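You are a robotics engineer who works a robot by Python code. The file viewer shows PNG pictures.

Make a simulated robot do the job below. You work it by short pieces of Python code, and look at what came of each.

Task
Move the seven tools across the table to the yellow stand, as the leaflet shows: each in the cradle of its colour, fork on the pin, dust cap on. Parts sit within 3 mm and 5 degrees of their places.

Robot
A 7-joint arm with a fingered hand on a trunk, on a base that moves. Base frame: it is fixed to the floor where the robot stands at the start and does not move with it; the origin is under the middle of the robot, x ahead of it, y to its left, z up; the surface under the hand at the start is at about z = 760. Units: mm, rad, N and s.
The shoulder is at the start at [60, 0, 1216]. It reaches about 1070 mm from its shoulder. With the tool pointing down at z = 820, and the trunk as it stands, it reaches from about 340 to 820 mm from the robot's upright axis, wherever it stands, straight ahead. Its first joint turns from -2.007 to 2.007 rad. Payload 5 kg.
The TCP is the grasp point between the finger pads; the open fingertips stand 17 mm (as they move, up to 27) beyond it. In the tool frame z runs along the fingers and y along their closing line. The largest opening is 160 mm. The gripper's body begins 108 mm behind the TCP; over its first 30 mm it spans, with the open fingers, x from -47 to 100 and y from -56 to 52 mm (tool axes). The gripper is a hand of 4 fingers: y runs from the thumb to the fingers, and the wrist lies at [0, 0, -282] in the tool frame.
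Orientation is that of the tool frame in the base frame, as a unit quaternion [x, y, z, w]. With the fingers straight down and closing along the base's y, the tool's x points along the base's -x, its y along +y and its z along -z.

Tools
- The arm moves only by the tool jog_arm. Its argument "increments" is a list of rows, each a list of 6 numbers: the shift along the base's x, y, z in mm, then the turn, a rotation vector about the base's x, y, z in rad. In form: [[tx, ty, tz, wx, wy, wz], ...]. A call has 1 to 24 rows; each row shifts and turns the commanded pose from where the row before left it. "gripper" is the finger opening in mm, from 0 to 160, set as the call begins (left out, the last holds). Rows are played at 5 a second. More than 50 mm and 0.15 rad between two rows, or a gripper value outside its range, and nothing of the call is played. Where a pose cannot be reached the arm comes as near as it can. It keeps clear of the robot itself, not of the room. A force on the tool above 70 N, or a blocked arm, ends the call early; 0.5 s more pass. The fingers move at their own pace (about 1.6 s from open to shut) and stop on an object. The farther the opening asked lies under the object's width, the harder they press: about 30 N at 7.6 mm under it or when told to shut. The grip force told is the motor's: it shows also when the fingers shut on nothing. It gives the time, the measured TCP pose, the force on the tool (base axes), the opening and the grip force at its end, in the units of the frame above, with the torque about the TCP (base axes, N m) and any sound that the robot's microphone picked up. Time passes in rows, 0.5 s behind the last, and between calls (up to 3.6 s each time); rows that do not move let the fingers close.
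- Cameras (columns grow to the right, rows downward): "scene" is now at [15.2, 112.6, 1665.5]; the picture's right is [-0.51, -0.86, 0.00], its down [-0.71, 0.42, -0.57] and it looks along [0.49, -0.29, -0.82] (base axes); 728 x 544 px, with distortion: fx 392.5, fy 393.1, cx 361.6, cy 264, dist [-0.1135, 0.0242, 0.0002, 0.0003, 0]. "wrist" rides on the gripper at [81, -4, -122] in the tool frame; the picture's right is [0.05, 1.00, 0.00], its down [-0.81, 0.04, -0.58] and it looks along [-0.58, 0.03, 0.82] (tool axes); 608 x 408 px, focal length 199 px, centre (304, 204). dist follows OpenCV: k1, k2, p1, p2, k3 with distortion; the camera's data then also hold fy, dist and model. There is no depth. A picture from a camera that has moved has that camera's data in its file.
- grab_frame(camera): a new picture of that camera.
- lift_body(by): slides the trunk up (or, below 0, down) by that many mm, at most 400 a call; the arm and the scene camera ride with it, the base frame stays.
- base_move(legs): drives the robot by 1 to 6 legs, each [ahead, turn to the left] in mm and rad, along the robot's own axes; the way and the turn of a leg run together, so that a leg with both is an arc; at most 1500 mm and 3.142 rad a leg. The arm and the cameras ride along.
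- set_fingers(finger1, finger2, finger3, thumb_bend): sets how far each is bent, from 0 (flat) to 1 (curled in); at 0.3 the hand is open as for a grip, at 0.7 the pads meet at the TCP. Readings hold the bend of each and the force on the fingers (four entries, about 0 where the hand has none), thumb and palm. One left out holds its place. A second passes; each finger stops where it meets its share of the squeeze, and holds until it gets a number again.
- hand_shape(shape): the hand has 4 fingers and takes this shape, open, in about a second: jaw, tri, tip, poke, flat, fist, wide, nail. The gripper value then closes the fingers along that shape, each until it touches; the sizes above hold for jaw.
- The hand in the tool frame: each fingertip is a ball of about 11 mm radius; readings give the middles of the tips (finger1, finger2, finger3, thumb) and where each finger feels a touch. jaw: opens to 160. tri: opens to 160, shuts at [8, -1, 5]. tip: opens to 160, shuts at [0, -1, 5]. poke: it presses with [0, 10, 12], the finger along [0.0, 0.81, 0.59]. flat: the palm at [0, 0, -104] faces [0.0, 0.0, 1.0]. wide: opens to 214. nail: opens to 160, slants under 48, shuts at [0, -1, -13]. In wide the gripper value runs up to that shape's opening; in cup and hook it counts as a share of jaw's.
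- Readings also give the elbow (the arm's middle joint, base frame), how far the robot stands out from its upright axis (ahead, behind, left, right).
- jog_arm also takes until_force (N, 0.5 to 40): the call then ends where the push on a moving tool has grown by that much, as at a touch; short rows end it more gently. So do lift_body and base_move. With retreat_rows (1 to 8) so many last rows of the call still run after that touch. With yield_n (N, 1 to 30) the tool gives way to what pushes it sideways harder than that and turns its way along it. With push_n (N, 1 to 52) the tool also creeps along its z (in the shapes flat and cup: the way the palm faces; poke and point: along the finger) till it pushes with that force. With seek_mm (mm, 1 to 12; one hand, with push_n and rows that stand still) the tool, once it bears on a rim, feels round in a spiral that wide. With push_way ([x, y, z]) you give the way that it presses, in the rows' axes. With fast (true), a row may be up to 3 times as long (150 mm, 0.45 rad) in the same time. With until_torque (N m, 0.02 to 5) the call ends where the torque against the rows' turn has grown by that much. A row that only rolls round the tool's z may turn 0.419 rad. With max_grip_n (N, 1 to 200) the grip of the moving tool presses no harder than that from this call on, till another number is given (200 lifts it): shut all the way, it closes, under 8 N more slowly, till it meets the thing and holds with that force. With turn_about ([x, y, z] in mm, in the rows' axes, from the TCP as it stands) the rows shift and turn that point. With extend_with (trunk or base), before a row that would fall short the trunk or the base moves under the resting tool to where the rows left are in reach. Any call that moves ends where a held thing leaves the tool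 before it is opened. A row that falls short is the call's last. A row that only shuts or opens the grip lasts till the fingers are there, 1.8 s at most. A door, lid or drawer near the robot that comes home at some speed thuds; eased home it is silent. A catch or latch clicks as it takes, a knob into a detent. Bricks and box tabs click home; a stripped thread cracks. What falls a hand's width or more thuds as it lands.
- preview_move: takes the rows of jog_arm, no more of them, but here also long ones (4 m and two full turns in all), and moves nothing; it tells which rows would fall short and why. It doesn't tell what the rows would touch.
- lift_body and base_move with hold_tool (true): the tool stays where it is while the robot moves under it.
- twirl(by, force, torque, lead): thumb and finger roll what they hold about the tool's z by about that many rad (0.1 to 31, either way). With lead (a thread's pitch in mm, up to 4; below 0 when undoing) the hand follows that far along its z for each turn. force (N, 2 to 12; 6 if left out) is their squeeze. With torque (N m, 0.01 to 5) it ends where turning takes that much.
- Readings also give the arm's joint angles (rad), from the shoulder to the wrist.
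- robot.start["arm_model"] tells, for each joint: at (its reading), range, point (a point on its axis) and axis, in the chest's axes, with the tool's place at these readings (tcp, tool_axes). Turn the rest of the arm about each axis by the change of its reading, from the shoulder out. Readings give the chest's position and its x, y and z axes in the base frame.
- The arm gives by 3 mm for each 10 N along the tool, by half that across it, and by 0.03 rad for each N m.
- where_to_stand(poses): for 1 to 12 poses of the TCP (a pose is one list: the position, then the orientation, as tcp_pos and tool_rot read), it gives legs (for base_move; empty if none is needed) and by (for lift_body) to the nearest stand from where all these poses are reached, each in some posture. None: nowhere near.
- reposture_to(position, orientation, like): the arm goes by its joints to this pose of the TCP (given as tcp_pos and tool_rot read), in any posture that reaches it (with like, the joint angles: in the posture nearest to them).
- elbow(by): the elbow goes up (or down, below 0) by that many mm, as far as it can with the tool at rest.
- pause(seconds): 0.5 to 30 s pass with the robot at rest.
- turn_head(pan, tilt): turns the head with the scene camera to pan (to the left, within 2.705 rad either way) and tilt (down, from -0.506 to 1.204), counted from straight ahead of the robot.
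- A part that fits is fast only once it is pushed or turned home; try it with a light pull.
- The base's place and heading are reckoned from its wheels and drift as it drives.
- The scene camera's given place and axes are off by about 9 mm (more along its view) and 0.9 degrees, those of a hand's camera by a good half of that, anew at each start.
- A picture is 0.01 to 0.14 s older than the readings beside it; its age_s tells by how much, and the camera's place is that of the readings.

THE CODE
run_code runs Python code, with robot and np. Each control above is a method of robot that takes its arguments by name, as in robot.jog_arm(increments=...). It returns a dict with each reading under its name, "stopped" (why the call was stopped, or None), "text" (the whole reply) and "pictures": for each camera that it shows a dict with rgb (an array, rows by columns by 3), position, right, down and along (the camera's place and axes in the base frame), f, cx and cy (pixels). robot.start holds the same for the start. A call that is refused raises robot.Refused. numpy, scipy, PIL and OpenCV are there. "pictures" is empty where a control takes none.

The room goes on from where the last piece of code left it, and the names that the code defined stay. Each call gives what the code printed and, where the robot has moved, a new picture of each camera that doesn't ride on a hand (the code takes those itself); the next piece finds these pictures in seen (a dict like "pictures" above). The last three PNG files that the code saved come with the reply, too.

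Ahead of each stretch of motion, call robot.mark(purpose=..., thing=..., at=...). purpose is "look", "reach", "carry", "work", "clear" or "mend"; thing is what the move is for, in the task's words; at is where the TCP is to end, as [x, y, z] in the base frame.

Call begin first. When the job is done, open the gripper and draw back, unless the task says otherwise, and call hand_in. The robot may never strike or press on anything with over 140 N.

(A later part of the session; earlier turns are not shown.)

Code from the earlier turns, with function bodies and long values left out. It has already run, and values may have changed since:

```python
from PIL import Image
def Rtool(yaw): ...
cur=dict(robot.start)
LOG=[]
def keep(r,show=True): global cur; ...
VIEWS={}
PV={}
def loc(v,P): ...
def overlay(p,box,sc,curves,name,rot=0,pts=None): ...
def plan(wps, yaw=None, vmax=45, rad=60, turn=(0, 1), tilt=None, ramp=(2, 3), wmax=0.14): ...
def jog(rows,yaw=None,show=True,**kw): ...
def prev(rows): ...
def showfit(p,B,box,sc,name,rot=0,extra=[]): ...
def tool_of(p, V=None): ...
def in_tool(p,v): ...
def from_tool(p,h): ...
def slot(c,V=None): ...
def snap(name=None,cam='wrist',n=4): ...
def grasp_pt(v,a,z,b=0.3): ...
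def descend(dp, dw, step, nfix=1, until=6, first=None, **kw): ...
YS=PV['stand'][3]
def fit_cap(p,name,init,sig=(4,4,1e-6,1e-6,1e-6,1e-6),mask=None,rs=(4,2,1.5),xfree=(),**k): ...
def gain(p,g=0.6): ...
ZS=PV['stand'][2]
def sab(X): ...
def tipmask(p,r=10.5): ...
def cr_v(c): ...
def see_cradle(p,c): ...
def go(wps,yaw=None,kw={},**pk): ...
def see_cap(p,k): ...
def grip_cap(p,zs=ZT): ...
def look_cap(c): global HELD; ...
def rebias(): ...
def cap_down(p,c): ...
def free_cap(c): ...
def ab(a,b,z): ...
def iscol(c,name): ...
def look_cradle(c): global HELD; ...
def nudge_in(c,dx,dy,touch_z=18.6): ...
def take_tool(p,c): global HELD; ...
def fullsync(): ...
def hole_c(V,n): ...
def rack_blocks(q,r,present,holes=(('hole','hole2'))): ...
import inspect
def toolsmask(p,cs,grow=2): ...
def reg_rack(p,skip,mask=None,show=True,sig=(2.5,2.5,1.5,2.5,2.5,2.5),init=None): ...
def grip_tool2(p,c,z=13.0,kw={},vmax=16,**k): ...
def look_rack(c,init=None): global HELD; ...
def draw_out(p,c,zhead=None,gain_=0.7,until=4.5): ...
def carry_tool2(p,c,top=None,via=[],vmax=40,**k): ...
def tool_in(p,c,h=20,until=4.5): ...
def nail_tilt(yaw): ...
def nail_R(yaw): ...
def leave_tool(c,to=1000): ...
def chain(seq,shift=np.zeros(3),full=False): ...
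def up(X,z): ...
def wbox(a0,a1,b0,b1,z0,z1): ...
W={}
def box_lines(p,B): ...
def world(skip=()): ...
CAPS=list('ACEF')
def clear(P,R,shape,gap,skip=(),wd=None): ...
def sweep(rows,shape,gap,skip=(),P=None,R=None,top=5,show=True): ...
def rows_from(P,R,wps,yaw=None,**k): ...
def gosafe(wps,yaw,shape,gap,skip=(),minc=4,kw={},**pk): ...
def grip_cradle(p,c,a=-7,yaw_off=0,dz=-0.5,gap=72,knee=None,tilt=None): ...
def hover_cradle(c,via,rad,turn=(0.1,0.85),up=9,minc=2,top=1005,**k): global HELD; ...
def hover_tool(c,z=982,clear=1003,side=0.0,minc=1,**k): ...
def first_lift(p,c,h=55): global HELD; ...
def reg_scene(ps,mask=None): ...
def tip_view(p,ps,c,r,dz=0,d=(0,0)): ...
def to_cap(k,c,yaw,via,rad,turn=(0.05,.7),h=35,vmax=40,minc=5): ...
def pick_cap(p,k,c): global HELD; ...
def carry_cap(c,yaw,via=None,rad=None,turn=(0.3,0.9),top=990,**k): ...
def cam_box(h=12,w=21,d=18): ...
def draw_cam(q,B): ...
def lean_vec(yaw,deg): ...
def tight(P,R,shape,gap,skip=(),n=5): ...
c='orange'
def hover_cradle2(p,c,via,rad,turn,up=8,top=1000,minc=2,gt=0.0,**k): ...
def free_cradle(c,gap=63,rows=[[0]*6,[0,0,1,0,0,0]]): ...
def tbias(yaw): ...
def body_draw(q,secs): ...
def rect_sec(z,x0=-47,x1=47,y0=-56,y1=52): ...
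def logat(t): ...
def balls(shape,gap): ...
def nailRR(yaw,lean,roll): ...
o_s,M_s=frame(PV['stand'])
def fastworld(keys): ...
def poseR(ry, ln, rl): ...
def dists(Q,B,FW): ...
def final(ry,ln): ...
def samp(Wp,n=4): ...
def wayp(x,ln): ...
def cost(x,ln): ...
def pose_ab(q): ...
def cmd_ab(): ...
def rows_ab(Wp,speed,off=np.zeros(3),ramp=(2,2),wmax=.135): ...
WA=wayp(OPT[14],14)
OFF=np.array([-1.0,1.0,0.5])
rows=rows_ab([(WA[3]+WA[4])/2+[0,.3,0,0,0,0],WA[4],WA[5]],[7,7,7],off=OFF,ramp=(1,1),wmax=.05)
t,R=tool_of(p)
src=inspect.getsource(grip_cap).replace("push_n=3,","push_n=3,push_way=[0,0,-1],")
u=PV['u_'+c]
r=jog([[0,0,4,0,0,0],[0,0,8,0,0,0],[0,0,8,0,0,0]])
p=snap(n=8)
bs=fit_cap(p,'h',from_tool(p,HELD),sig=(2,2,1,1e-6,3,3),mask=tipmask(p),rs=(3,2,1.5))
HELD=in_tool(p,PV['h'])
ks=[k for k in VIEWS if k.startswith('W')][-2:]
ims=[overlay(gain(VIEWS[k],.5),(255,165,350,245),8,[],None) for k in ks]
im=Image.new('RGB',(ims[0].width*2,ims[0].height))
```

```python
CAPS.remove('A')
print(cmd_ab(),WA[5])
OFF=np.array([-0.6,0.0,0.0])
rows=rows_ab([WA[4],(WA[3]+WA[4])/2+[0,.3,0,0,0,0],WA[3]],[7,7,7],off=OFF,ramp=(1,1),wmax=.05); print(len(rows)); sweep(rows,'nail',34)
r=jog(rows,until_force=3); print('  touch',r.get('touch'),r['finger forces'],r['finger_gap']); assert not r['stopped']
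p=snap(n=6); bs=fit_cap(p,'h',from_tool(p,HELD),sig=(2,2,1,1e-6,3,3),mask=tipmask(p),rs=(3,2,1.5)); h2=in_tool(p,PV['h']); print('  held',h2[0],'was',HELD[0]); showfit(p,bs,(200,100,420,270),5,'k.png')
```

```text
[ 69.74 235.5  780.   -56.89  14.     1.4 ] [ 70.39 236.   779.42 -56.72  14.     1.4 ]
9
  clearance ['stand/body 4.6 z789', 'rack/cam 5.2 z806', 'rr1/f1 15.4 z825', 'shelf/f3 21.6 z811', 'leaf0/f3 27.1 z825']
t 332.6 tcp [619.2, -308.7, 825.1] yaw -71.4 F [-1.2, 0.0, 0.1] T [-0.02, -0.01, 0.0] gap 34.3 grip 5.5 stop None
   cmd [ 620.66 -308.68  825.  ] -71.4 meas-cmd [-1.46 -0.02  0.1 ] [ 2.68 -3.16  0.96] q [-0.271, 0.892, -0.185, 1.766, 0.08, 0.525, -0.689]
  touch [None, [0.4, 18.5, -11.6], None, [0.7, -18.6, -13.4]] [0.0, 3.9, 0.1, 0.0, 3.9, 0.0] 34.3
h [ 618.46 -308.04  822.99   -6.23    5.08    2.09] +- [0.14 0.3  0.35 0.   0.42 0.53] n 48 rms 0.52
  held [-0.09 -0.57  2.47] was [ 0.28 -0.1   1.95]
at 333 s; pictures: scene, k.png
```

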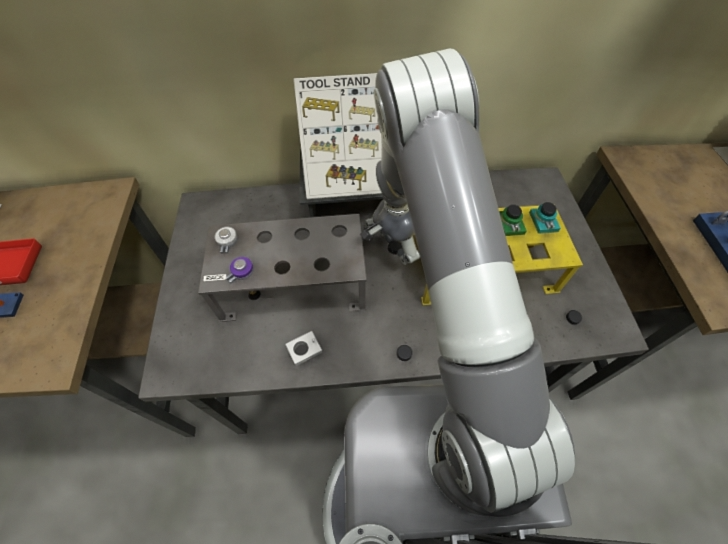

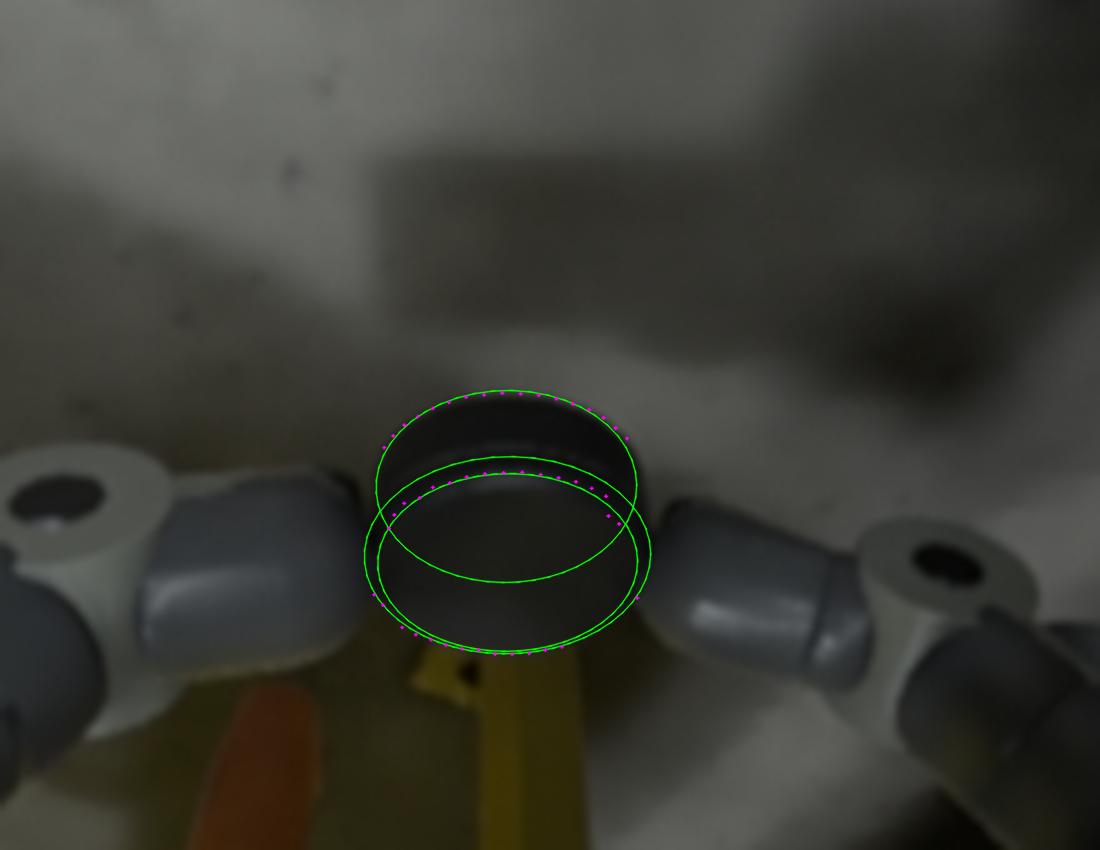

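```python
HELD=(HELD[0]*.5+h2[0]*.5,HELD[1])
Rf=M_s@poseR(-5,14,1.4)[0]; T=np.array([u[0],u[1],u[2]+20.3+8])-Rf@HELD[0]; Ts=sab(T)
rows=rows_ab([WA[2],WA[1],[-12,255,962,-68,0,1.4],[-36,165,994,-28,10,1.4],[Ts[0],Ts[1]+6,986,-5,14,1.4],[Ts[0],Ts[1],T[2],-5,14,1.4]],[15,22,28,30,26,16],ramp=(2,3)); print(len(rows))
d=sweep(rows,'nail',34,skip=('q_orange',)); t=prev(rows); print(t); assert d>4.5 and 'every row' in t and len(rows)<=24
r=jog(rows); print('  touch',r.get('touch'),r['finger forces'],r['finger_gap'])
p,bs=look_cap(c)
```

```text
20
  clearance ['stand/th 7.3 z827', 'rack/f1 14.0 z882', 'rr1/f1 14.5 z847', 'u_orange/th 19.1 z955', 'shelf/f3 23.9 z827']
every row is in reach
Traceback (most recent call last):
  File "code145", line 5, in <module>
    r=jog(rows); print('  touch',r.get('touch'),r['finger forces'],r['finger_gap'])
  File "code10", line 32, in jog
    r=robot.jog_arm(increments=rows.tolist(),**kw); keep(r,show)
Refused: row 12 steps farther than a row can; nothing moved
at 333 s; pictures: scene
```

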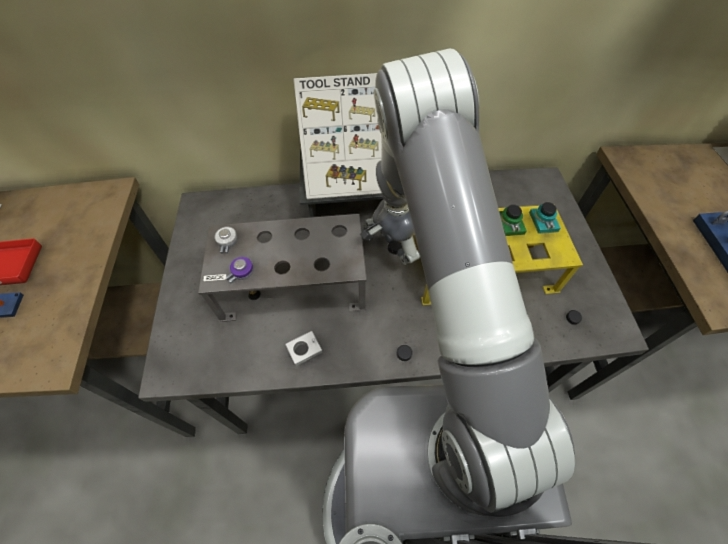

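```python
rows=rows_ab([WA[2],WA[1],[-12,255,962,-68,0,1.4],[-36,165,994,-28,10,1.4],[Ts[0],Ts[1]+6,986,-5,14,1.4],[Ts[0],Ts[1],T[2],-5,14,1.4]],[15,22,28,30,26,16],ramp=(2,3),wmax=.11); print(len(rows),np.linalg.norm(rows[:,3:],axis=1).max())
d=sweep(rows,'nail',34,skip=('q_orange',)); t=prev(rows); print(t); assert d>4.5 and 'every row' in t and len(rows)<=24
r=jog(rows); print('  touch',r.get('touch'),r['finger forces'],r['finger_gap'])
p,bs=look_cap(c)
```

```text
22 0.1380209931404378
  clearance ['stand/th 7.3 z827', 'rack/f1 14.0 z881', 'rr1/f1 14.5 z847', 'u_orange/th 19.1 z955', 'shelf/f3 23.9 z827']
every row is in reach
t 337.5 tcp [507.0, -452.1, 956.1] yaw -13.4 F [-0.1, -0.4, 0.2] T [0.01, -0.02, -0.01] gap 33.3 grip 3.0 stop None
   cmd [ 506.39 -450.39  955.6 ] -13.3 meas-cmd [ 0.61 -1.71  0.5 ] [ 1.86  0.73 -0.59] q [0.407, 0.428, 0.157, 2.215, -0.017, 0.314, -1.946]
  touch [None, [-0.2, 17.5, -12.3], None, [-0.1, -18.8, -13.1]] [0.0, 4.5, 0.0, 0.0, 4.5, 0.0] 33.3
view [-0.08  0.76 -0.48  0.12 -0.85  0.91] +- [0.09 0.1  0.08 0.55 1.37 0.5 ] n 82 rms 0.08
h [ 505.77 -450.19  954.44   51.73   -0.53   -4.2 ] +- [0.32 0.1  0.24 0.   0.53 0.38] n 49 rms 0.58
u2 [ 506.38 -450.75  924.93   -8.56   -0.09    0.27] +- [0.15 0.09 0.17 0.15 0.1  0.1 ] n 40 rms 0.26 dots []
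  held [ 1.6  -0.42  1.03] touch mid [ -0.15  -0.65 -12.7 ] cap-stud [-0.99  0.58 29.32] [-0.61  0.56 29.52]
at 337 s; pictures: scene, k.png
```

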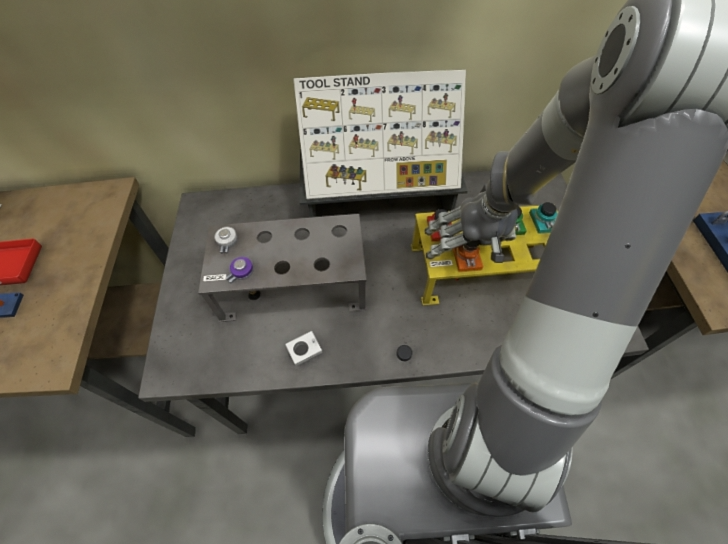

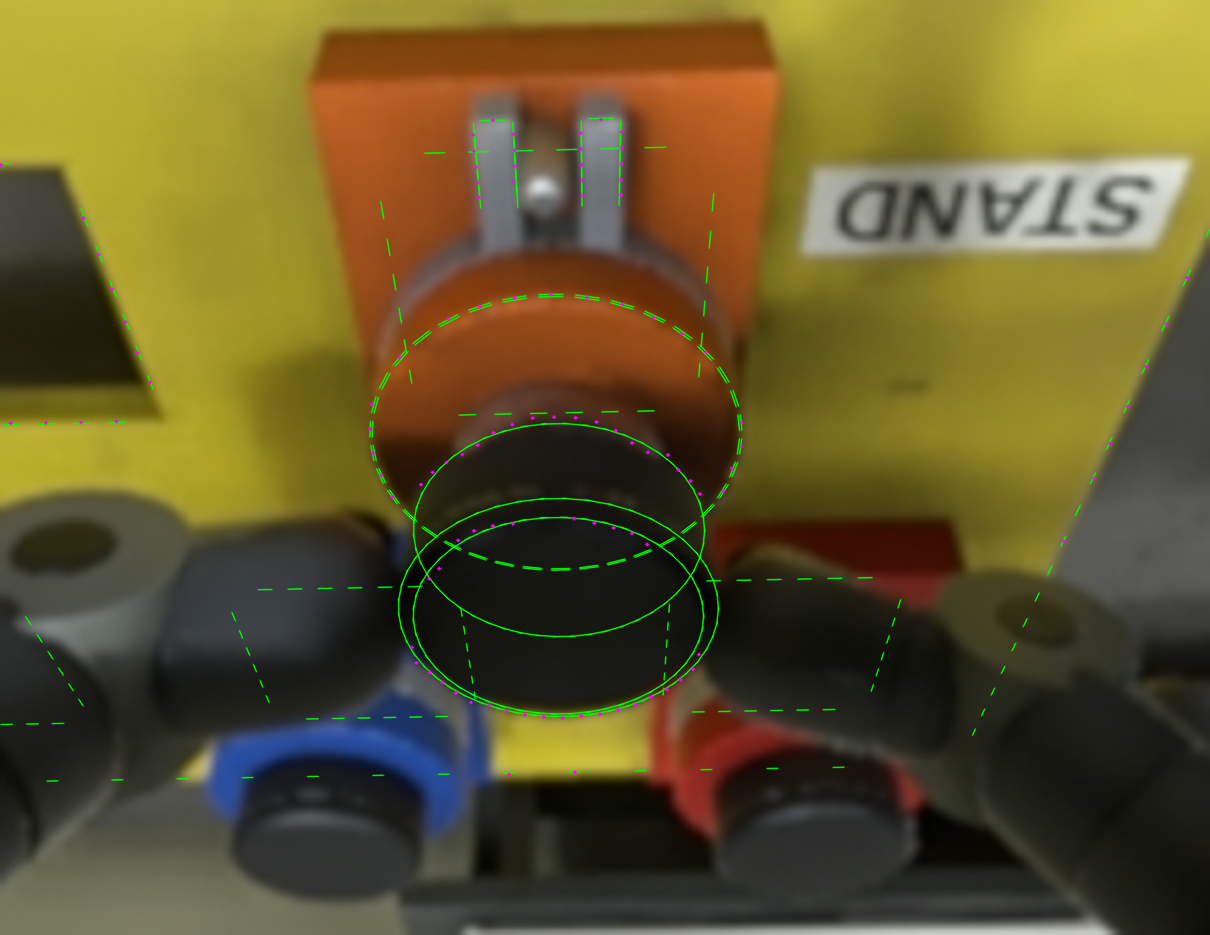

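```python
p,bs=cap_down(p,c)
p,bs=free_cap(c)
```

```text
down [506.5, -451.3, 937.1] [0.9, -0.8, 1.7] None
view [ 0.38  0.81 -0.96 -1.16 -0.69  0.49] +- [0.07 0.09 0.07 0.51 1.21 0.51] n 77 rms 0.12
h [ 508.19 -450.98  936.03   51.74   -0.14   -6.2 ] +- [0.3  0.1  0.23 0.   0.49 0.39] n 53 rms 0.55
u2 [ 506.98 -450.64  925.15   -8.49   -0.1     0.26] +- [0.24 0.22 0.19 0.34 0.1  0.1 ] n 30 rms 0.28 dots []
  held [-0.37 -0.16  1.55] touch mid [  0.1  -0.6 -12.8] cap-stud [ 1.43 -0.21 10.91] [ 1.22 -0.34 10.88]
  above collar -1.1
t 341.8 tcp [507.0, -452.3, 982.2] yaw -13.3 F [-1.0, -0.3, 0.9] T [-0.03, 0.03, 0.0] gap 48.5 grip 0.0 stop None
   cmd [ 507.11 -450.96  982.34] -13.3 meas-cmd [-0.11 -1.34 -0.14] [ 1.39 -1.24  1.38] q [0.384, 0.368, 0.131, 2.21, 0.005, 0.387, -1.998]
view [ 0.59 -0.8   0.59 -2.95 -1.87 -1.68] +- [0.12 0.11 0.1  0.59 1.47 0.48] n 88 rms 0.08
q_orange [ 505.99 -450.66  936.39    0.     -0.85    1.63] +- [0.31 0.13 0.35 0.   0.65 0.48] n 56 rms 0.41
u2 [ 505.4  -450.55  925.09   -8.64   -0.09    0.24] +- [0.16 0.09 0.25 0.16 0.1  0.1 ] n 42 rms 0.32 dots []
  cap-tool [ 0.59 -0.12 11.3 ] cap-slot [ 0.23  0.89 35.17]
at 342 s; pictures: scene, k.png, q.png
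```

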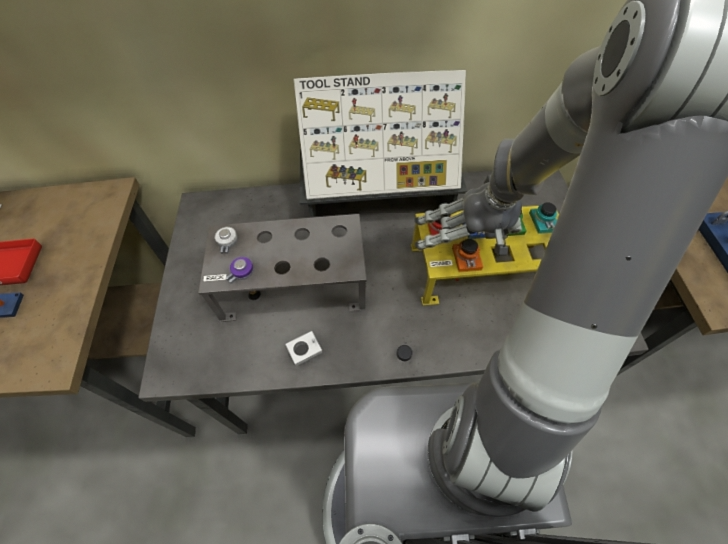

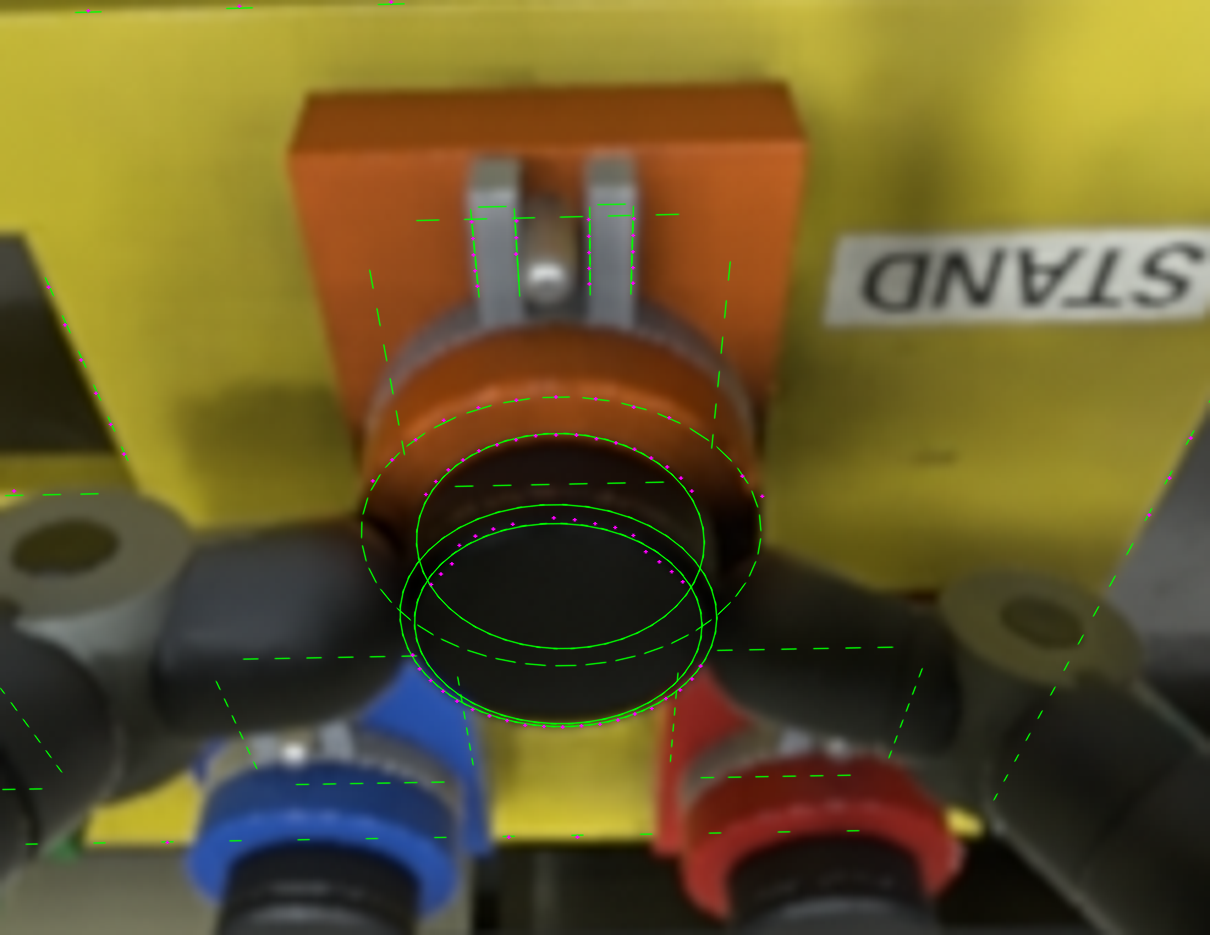

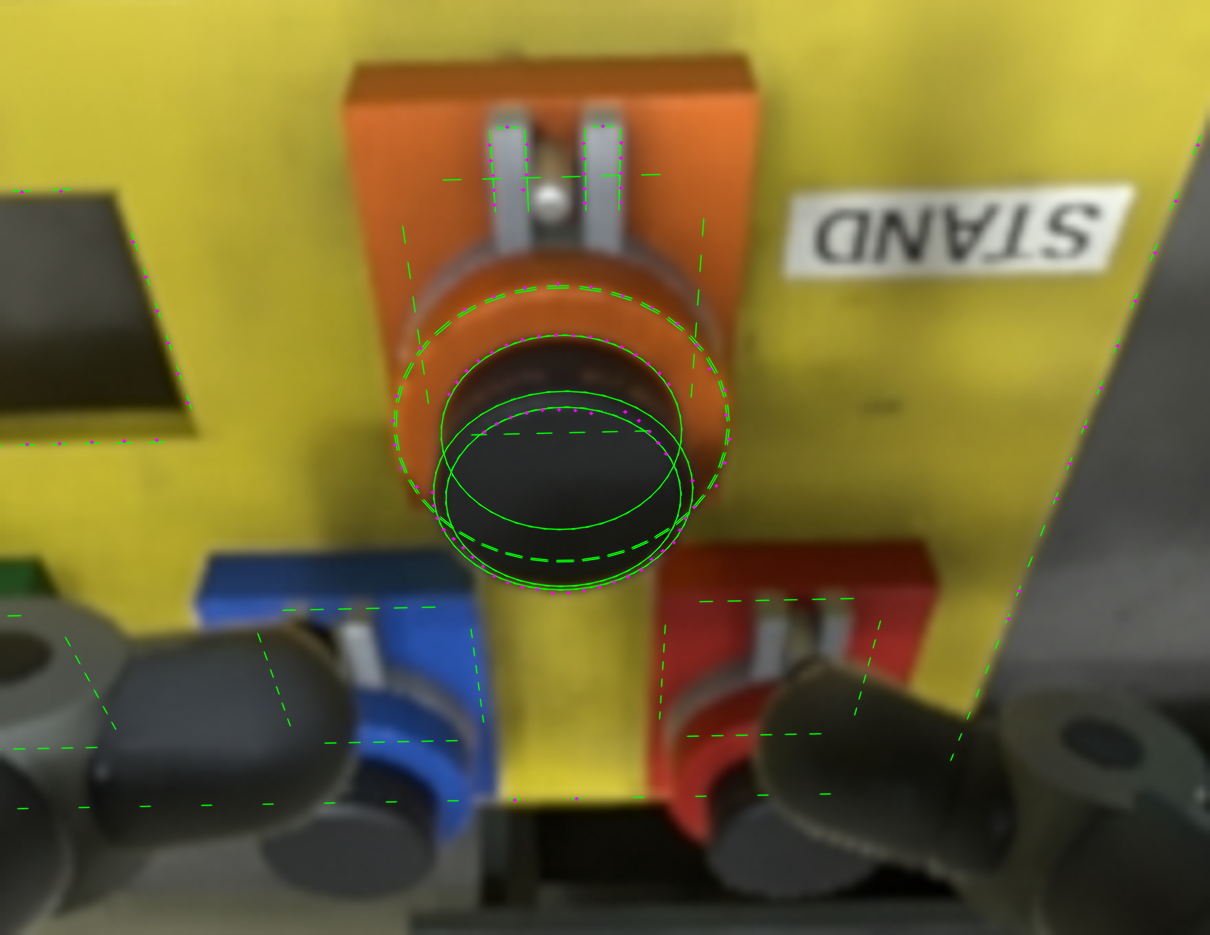

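```python
PV['u_orange']=PV['u2'].copy(); LEAN=0.0
c='white'; v=cr_v(c); yW=np.radians(v[3]); g=grasp_pt(v,-6,785.7); gs=sab(g); print(gs,tight(g,Rtool(yW),'jaw',72,('c_white',)))
print(chain([(up(g,1000),v[3]),(g,v[3]),(up(g,1000),v[3]),(up(slot(c),1000),YS),(up(slot(c),918),YS)]))
wps=[ab(-75,170,996),ab(gs[0]-12,gs[1]-25,985),ab(gs[0]-4,gs[1],822)]
rows,_=plan(wps,yW,vmax=44,rad=[40,110],turn=(0,.8)); print(len(rows)); assert sweep(rows,'jaw',76)>5
robot.mark(purpose='reach',thing='white cradle',at=list(g))
keep(robot.hand_shape(shape='jaw'),False)
r=go(wps,yW,vmax=44,rad=[40,110],turn=(0,.8),kw=dict(gripper=76))
p=snap(); bs=see_cradle(p,c); showfit(p,bs,(0,0,608,408),2,'w.png')
```

```text
[-198.37  509.06 -115.52] ['rack/body 37.3', 'rr-1/cam 78.8', 'sh_purple/th 95.1', 't_purple/th 108.4', 'ts_purple/body 122.2']
every row is in reach
22
  clearance ['c_white/th 16.2 z821', 'q_orange/th 20.7 z987', 'rack/th 21.2 z850', 'u_orange/th 33.2 z985', 'q_red/f3 48.1 z984']
t 347.6 tcp [412.8, -18.3, 821.4] yaw 106.0 F [0.4, 0.4, -0.5] T [0.01, 0.02, 0.03] gap 75.2 grip 0.1 stop None
   cmd [411.69 -18.85 822.  ] 105.9 meas-cmd [ 1.11  0.55 -0.6 ] [-3.58  5.21  1.74] q [-0.515, 0.777, 0.304, 2.155, -0.827, 0.368, -2.265]
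h [411.74 -12.37 786.01 106.16  -0.     0.  ] +- [0.13 0.63 0.88 0.47 0.05 0.05] n 12 rms 0.09
  vs map [-2.55  1.19 -0.2   0.25]
at 348 s; pictures: scene, w.png
```

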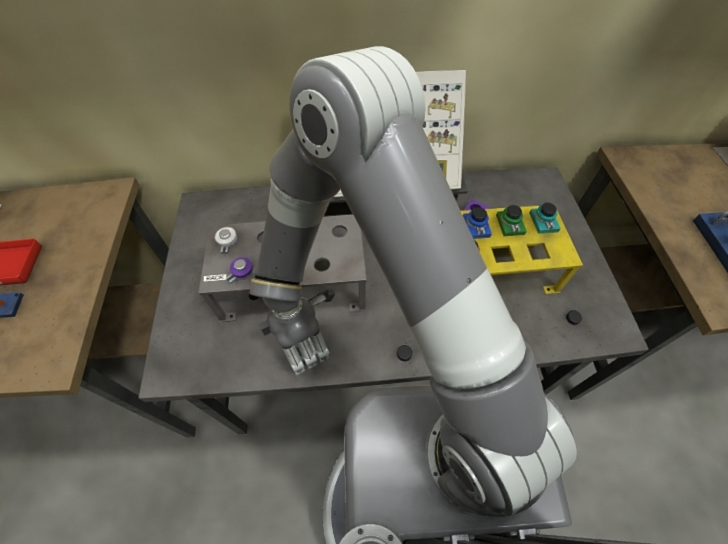

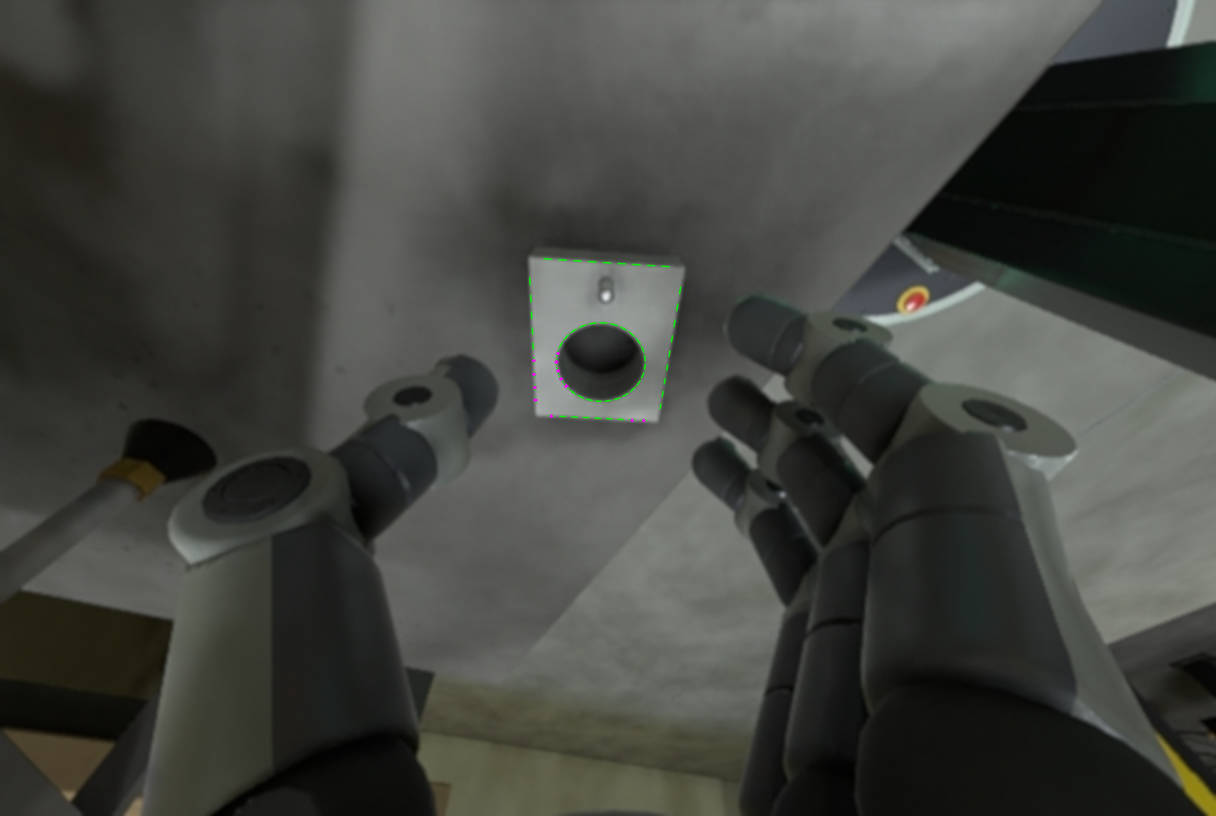

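```python
_iscol2=iscol
def iscol(c,name):
    if name=='white':
        c=np.asarray(c,np.float32).reshape(-1,3); mx=c.max(1)/255; return (1-c.min(1)/np.maximum(c.max(1),1)<0.25)&(mx>WV)
    return _iscol2(c,name)
WV=0.36
bs=see_cradle(p,c); assert len(bs[0][0].uv)>50
p,HELD,bs=grip_cradle(p,c,a=-6); showfit(p,bs,(120,60,500,300),3.5,'s.png')
```

```text
h [411.72 -12.14 785.69 105.91   0.    -0.  ] +- [0.05 0.09 0.19 0.15 0.05 0.05] n 64 rms 0.12
  vs map [-2.57  1.43 -0.52 -0.  ]
t 348.4 tcp [413.3, -18.1, 784.8] yaw 106.0 F [0.7, -0.4, -0.3] T [-0.03, -0.03, 0.0] gap 71.4 grip 0.2 stop None
   cmd [413.13 -20.07 786.45] 105.9 meas-cmd [ 0.17  1.97 -1.65] [-2.38  6.8   1.8 ] q [-0.574, 0.862, 0.232, 2.121, -0.857, 0.29, -2.194]
t 349.9 tcp [413.2, -18.1, 784.9] yaw 106.1 F [-0.4, -0.4, 0.9] T [0.02, -0.02, -0.01] gap 53.4 grip 22.8 stop None
   cmd [413.13 -20.07 786.45] 105.9 meas-cmd [ 0.07  1.97 -1.55] [-3.58  5.21  3.4 ] q [-0.576, 0.86, 0.23, 2.121, -0.857, 0.29, -2.194]
  touch [[30.0, 29.8, 5.8], [0.3, 29.5, 5.2], [-28.3, 30.3, 6.2], [-0.2, -27.8, 4.3]] [7.7, 7.6, 7.8, 0.0, 23.0, 0.0]
h [412.31 -12.75 786.51 106.19   0.26  -0.41] +- [0.06 0.11 0.18 0.15 0.2  0.34] n 60 rms 0.16
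  held [-5.13  0.82 -1.46]
at 350 s; pictures: scene, s.png
```

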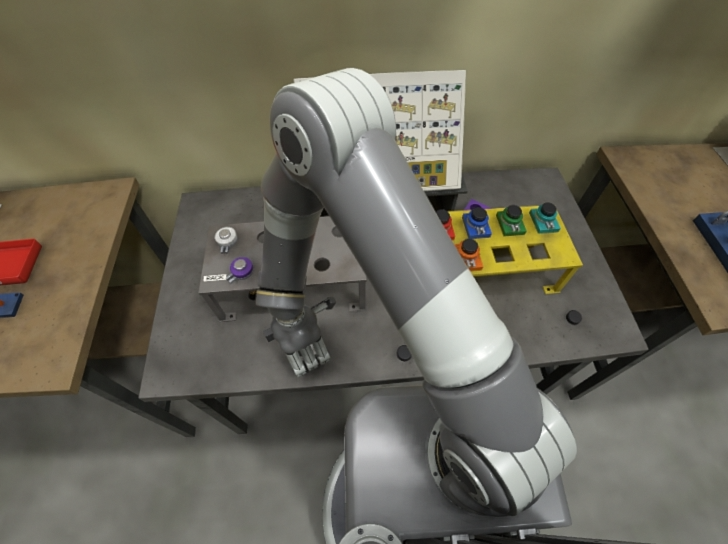

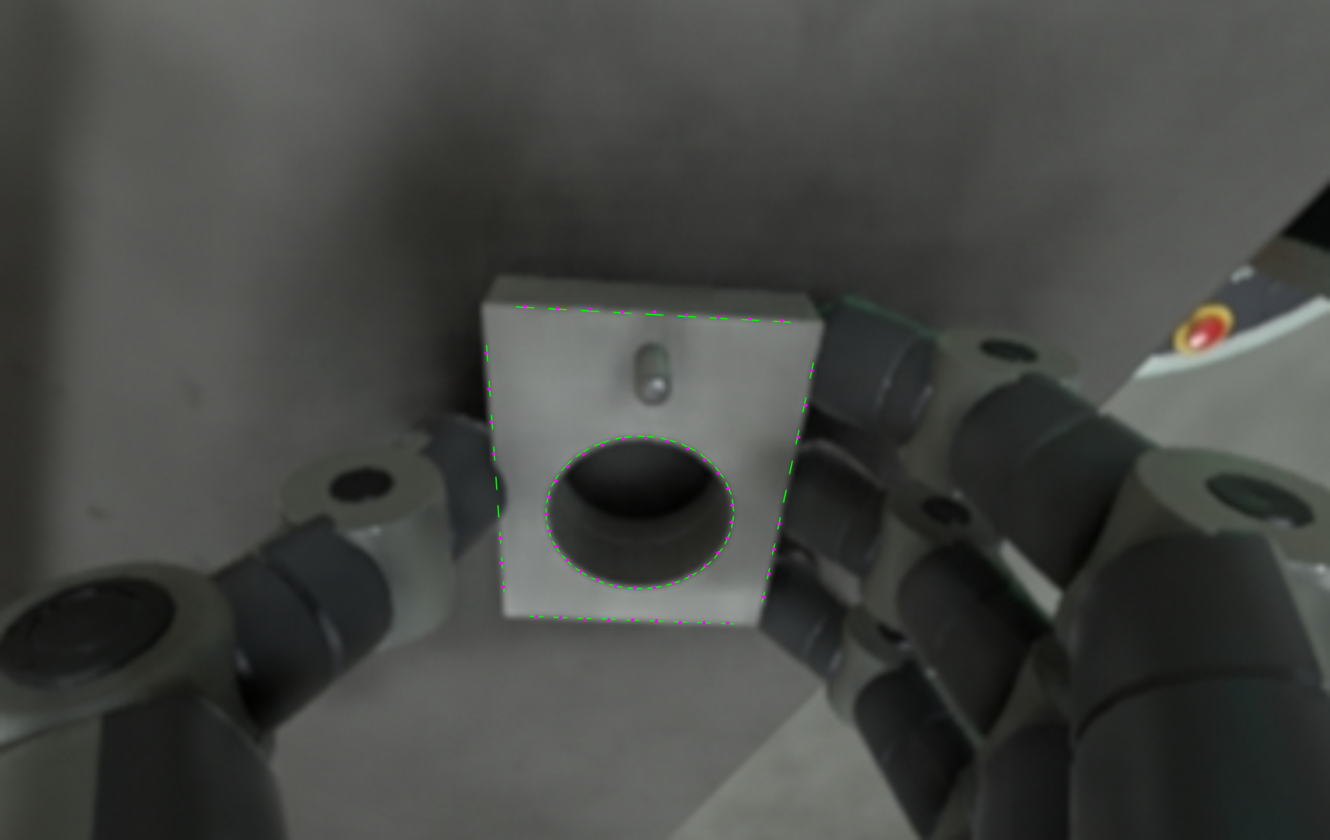

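```python
PV['h'][4:]=0
p,bs=hover_cradle2(p,c,[ab(gs[0]-8,gs[1]-5,985),ab(-120,90,995)],[100,50],(.08,.85),top=992,up=7.5,vmax=42,minc=1)
```

```text
clearance ['u_orange/f2 8.2 z933', 'q_orange/f2 10.2 z933', 'stand/f1 16.2 z933', 'k_orange/f1 18.9 z933']
t 354.7 tcp [487.7, -545.6, 933.1] yaw -8.4 F [0.2, -0.8, -0.1] T [-0.01, -0.03, 0.0] gap 52.7 grip 18.8 stop None
   cmd [ 485.86 -547.33  933.66] -8.4 meas-cmd [ 1.84  1.73 -0.56] [0.29 3.99 0.9 ] q [0.422, 0.614, 0.021, 1.908, -0.211, 0.726, -2.192]
  touch [[29.5, 28.7, 6.0], [0.5, 29.4, 5.7], [-30.1, 29.0, 5.4], [-0.4, -28.4, 4.5]]
view [-0.81 -0.27  1.11  1.13 -0.47 -0.5 ] +- [0.05 0.13 0.06 0.54 1.15 0.43] n 58 rms 0.10
h [ 492.7  -546.12  934.14   -8.26   -0.49   -0.11] +- [0.11 0.05 0.17 0.16 0.37 0.2 ] n 58 rms 0.21
  held [-5.27  0.29 -1.24] plug-slot [ 0.31 -1.66 10.92] yaw -0.11308293688484383
at 355 s; pictures: scene, s.png
```

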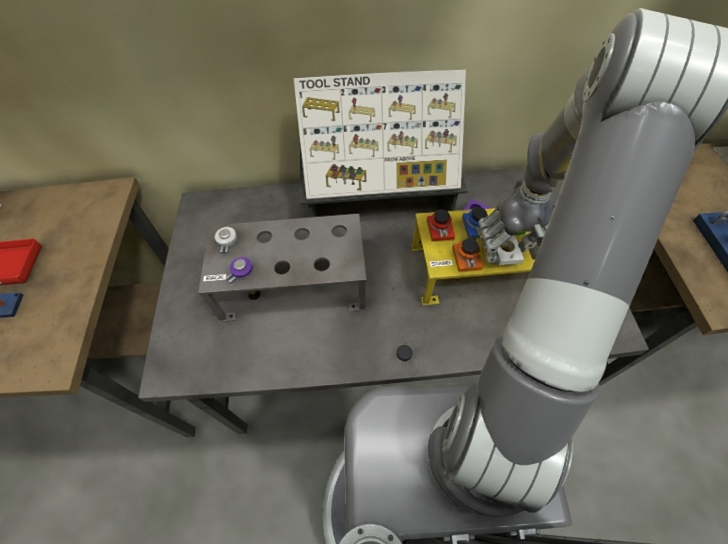

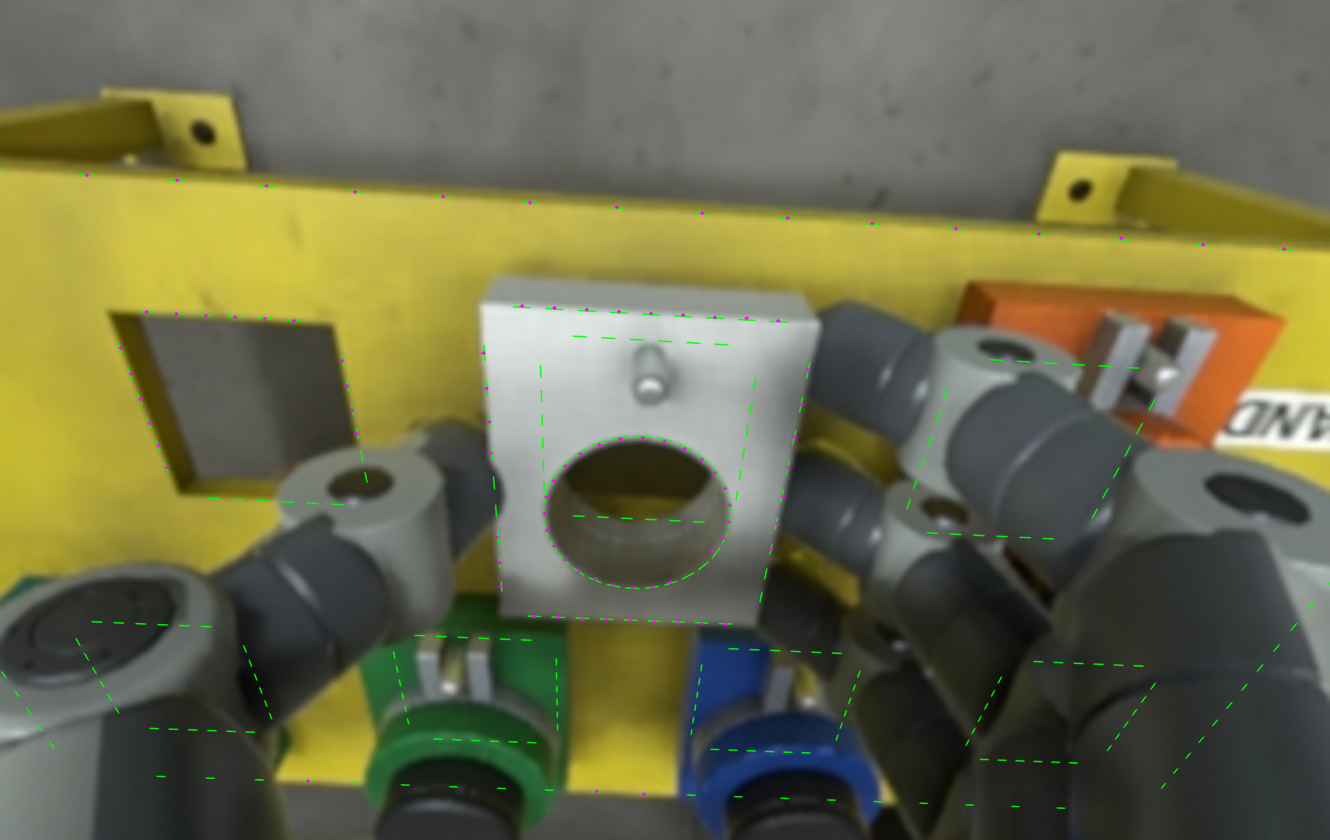

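```python
def seat_cradle(p,c,touch_z=18.6,tg=(0.0,0.3)):
    v=PV['h']; t,R=tool_of(p)
    d=slot(c)+[tg[0],tg[1],0]-loc(v,[0,0,-22])
    dz=min(t[2]-ZS-touch_z,v[2]-ZS-16.5)
    r=descend(np.array([d[0],d[1],-dz]),np.array([0,0,np.radians((YS-v[3]+180)%360-180)]),3.0,1,until=5,first=1.5,show=False); print('  down',r['tcp_pos'],r['force'],r['ft_torque'],r['stopped'],r['finger forces'])
    if r['stopped']: rebias()
    p,bs=look_cradle(c); h=PV['h'][2]-ZS; print('  height',h)
    showfit(p,bs,(120,60,500,300),3.5,'s.png')
    if h>22.5: raise RuntimeError('cradle not in its hole: %.1f'%h)
    return p,bs
p,bs=seat_cradle(p,c)
```

```text
t: 356.4
tcp_pos: [485.6, -543.4, 925.0]
tool_rot: [0.073, 0.997, 0.001, -0.002]
force: [0.5, 0.9, -0.6]
ft_torque: [0.04, 0.02, 0.02]
finger_gap: 53.0
grip_force: 19.3
shape: jaw
bend: [0.57, 0.57, 0.57, 0.57]
finger forces: [6.4, 6.3, 6.2, 0.0, 19.1, 0.0]
fingertips: [[29.9, 36.7, 6.6], [0.0, 36.9, 4.9], [-30.1, 36.9, 6.1], [-0.2, -37.8, 3.7]]
touch: [[30.3, 28.7, 6.2], [0.5, 28.4, 6.1], [-30.5, 29.6, 6.3], [-0.4, -29.7, 3.8]]
joint angles: [0.422, 0.625, 0.024, 1.915, -0.208, 0.705, -2.183]
elbow: [272.6, -405.2, 1510.3]
joints allow a turn about the tool's z of: [6.283, -1.396]
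trunk travel left (down, up): [-827.0, 163.0]
robot x, y, heading: [6.0, -242.6, -0.2]
stands out: [597.0, 302.0, 345.0, 345.0]
chest position: [5.0, -244.2, 1216.9]
chest axes: [[0.9807, -0.1954, -0.0001], [0.1954, 0.9807, 0.0], [0.0001, 0.0, 1.0]]
head pan, tilt: [-0.028, 1.0]
stopped in row 6: the force on the tool changed by as much as was asked; the commanded pose now lies on the row's line, as far along as the tool got
  down [485.6, -543.4, 925.0] [0.5, 0.9, -0.6] [0.04, 0.02, 0.02] stopped in row 6: the force on the tool changed by as much as was asked; the commanded pose now lies on the row's line, as far along as the tool got [6.4, 6.3, 6.2, 0.0, 19.1, 0.0]
view [-1.45  1.04  0.25  0.18  0.39 -0.16] +- [0.05 0.13 0.06 0.53 1.16 0.43] n 56 rms 0.10
h [ 491.25 -544.07  926.53   -8.2    -0.14    0.  ] +- [0.11 0.05 0.17 0.16 0.37 0.2 ] n 58 rms 0.21
  held [-5.32  0.21 -1.3 ] plug-slot [-1.18  0.53  3.31] yaw -0.05942477966361359
  height 25.311424810070775
Traceback (most recent call last):
  File "code151", line 11, in <module>
    p,bs=seat_cradle(p,c)
         ~~~~~~~~~~~^^^^^
  File "code151", line 9, in seat_cradle
    if h>22.5: raise RuntimeError('cradle not in its hole: %.1f'%h)
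               ^^^^^^^^^^^^^^^^^^^^^^^^^^^^^^^^^^^^^^^^^^^^^^^^^^^^
RuntimeError: cradle not in its hole: 25.3
at 356 s; pictures: scene, s.png
```

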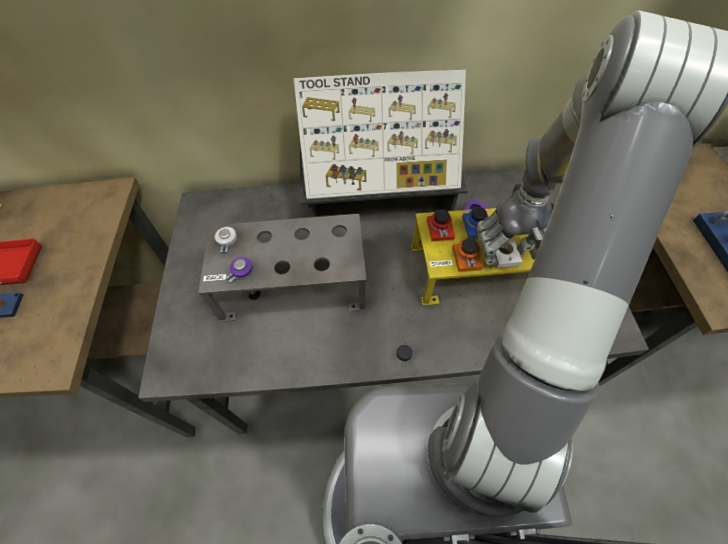

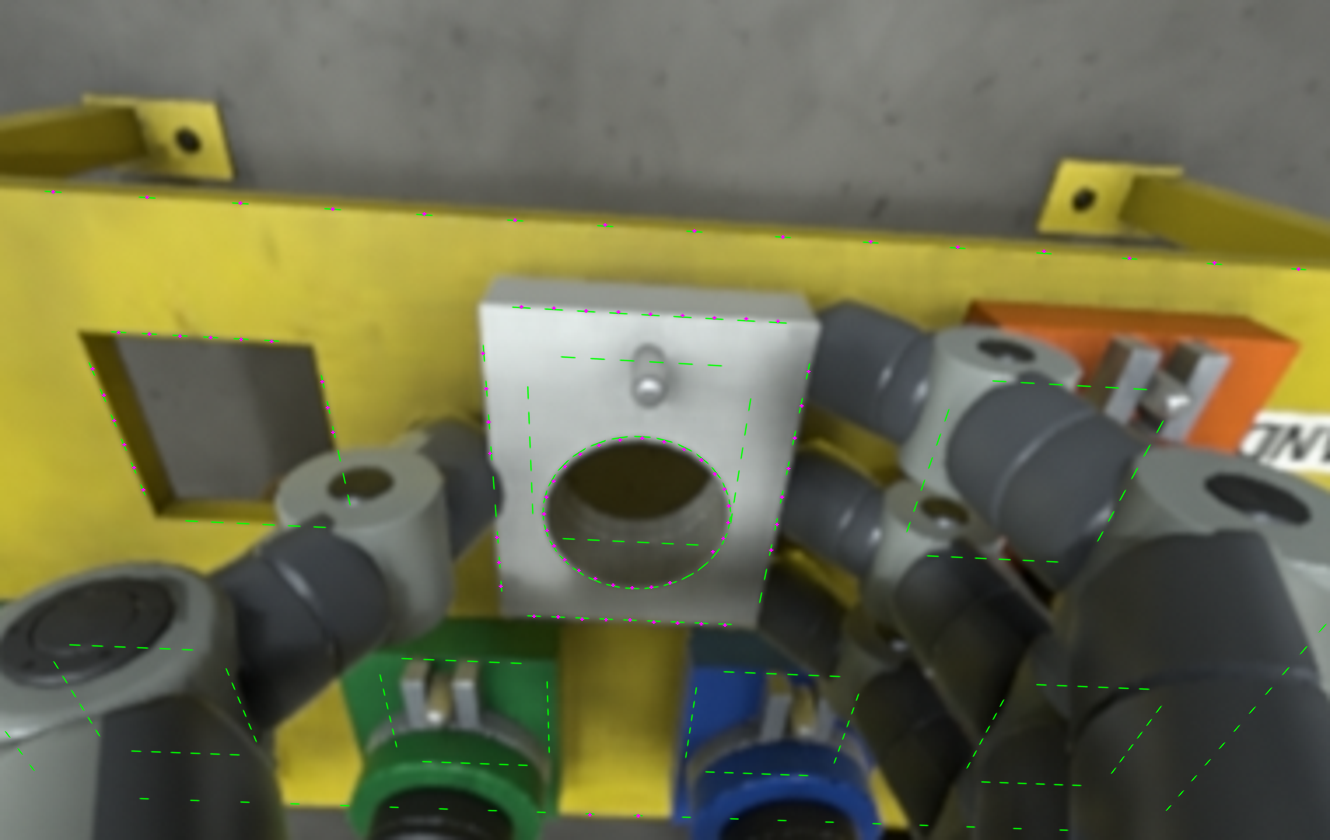

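```python
p,bs=nudge_in(c,1.2,-0.35); print(cur['touch'],cur['finger forces'])
```

```text
down [488.1, -544.9, 918.6] [-0.8, 0.3, 4.8] [0.16, -0.11, 0.04] None
view [-0.81  0.74 -0.84  0.28 -1.1  -0.53] +- [0.04 0.12 0.05 0.49 1.11 0.41] n 56 rms 0.10
h [ 492.39 -544.37  919.97   -8.19   -0.2    -0.45] +- [0.11 0.05 0.17 0.17 0.38 0.2 ] n 54 rms 0.18
  held [-5.25  0.18 -1.38] plug-slot [ 0.13  0.2  -3.25] yaw -0.047464982790256016
  height 18.752961594763292
[[29.8, 30.0, 7.8], [0.0, 29.8, 6.9], [-29.9, 31.6, 9.8], [0.1, -29.4, 3.8]] [7.4, 6.7, 10.6, 0.0, 20.0, 0.1]
at 358 s; pictures: scene, s.png
```

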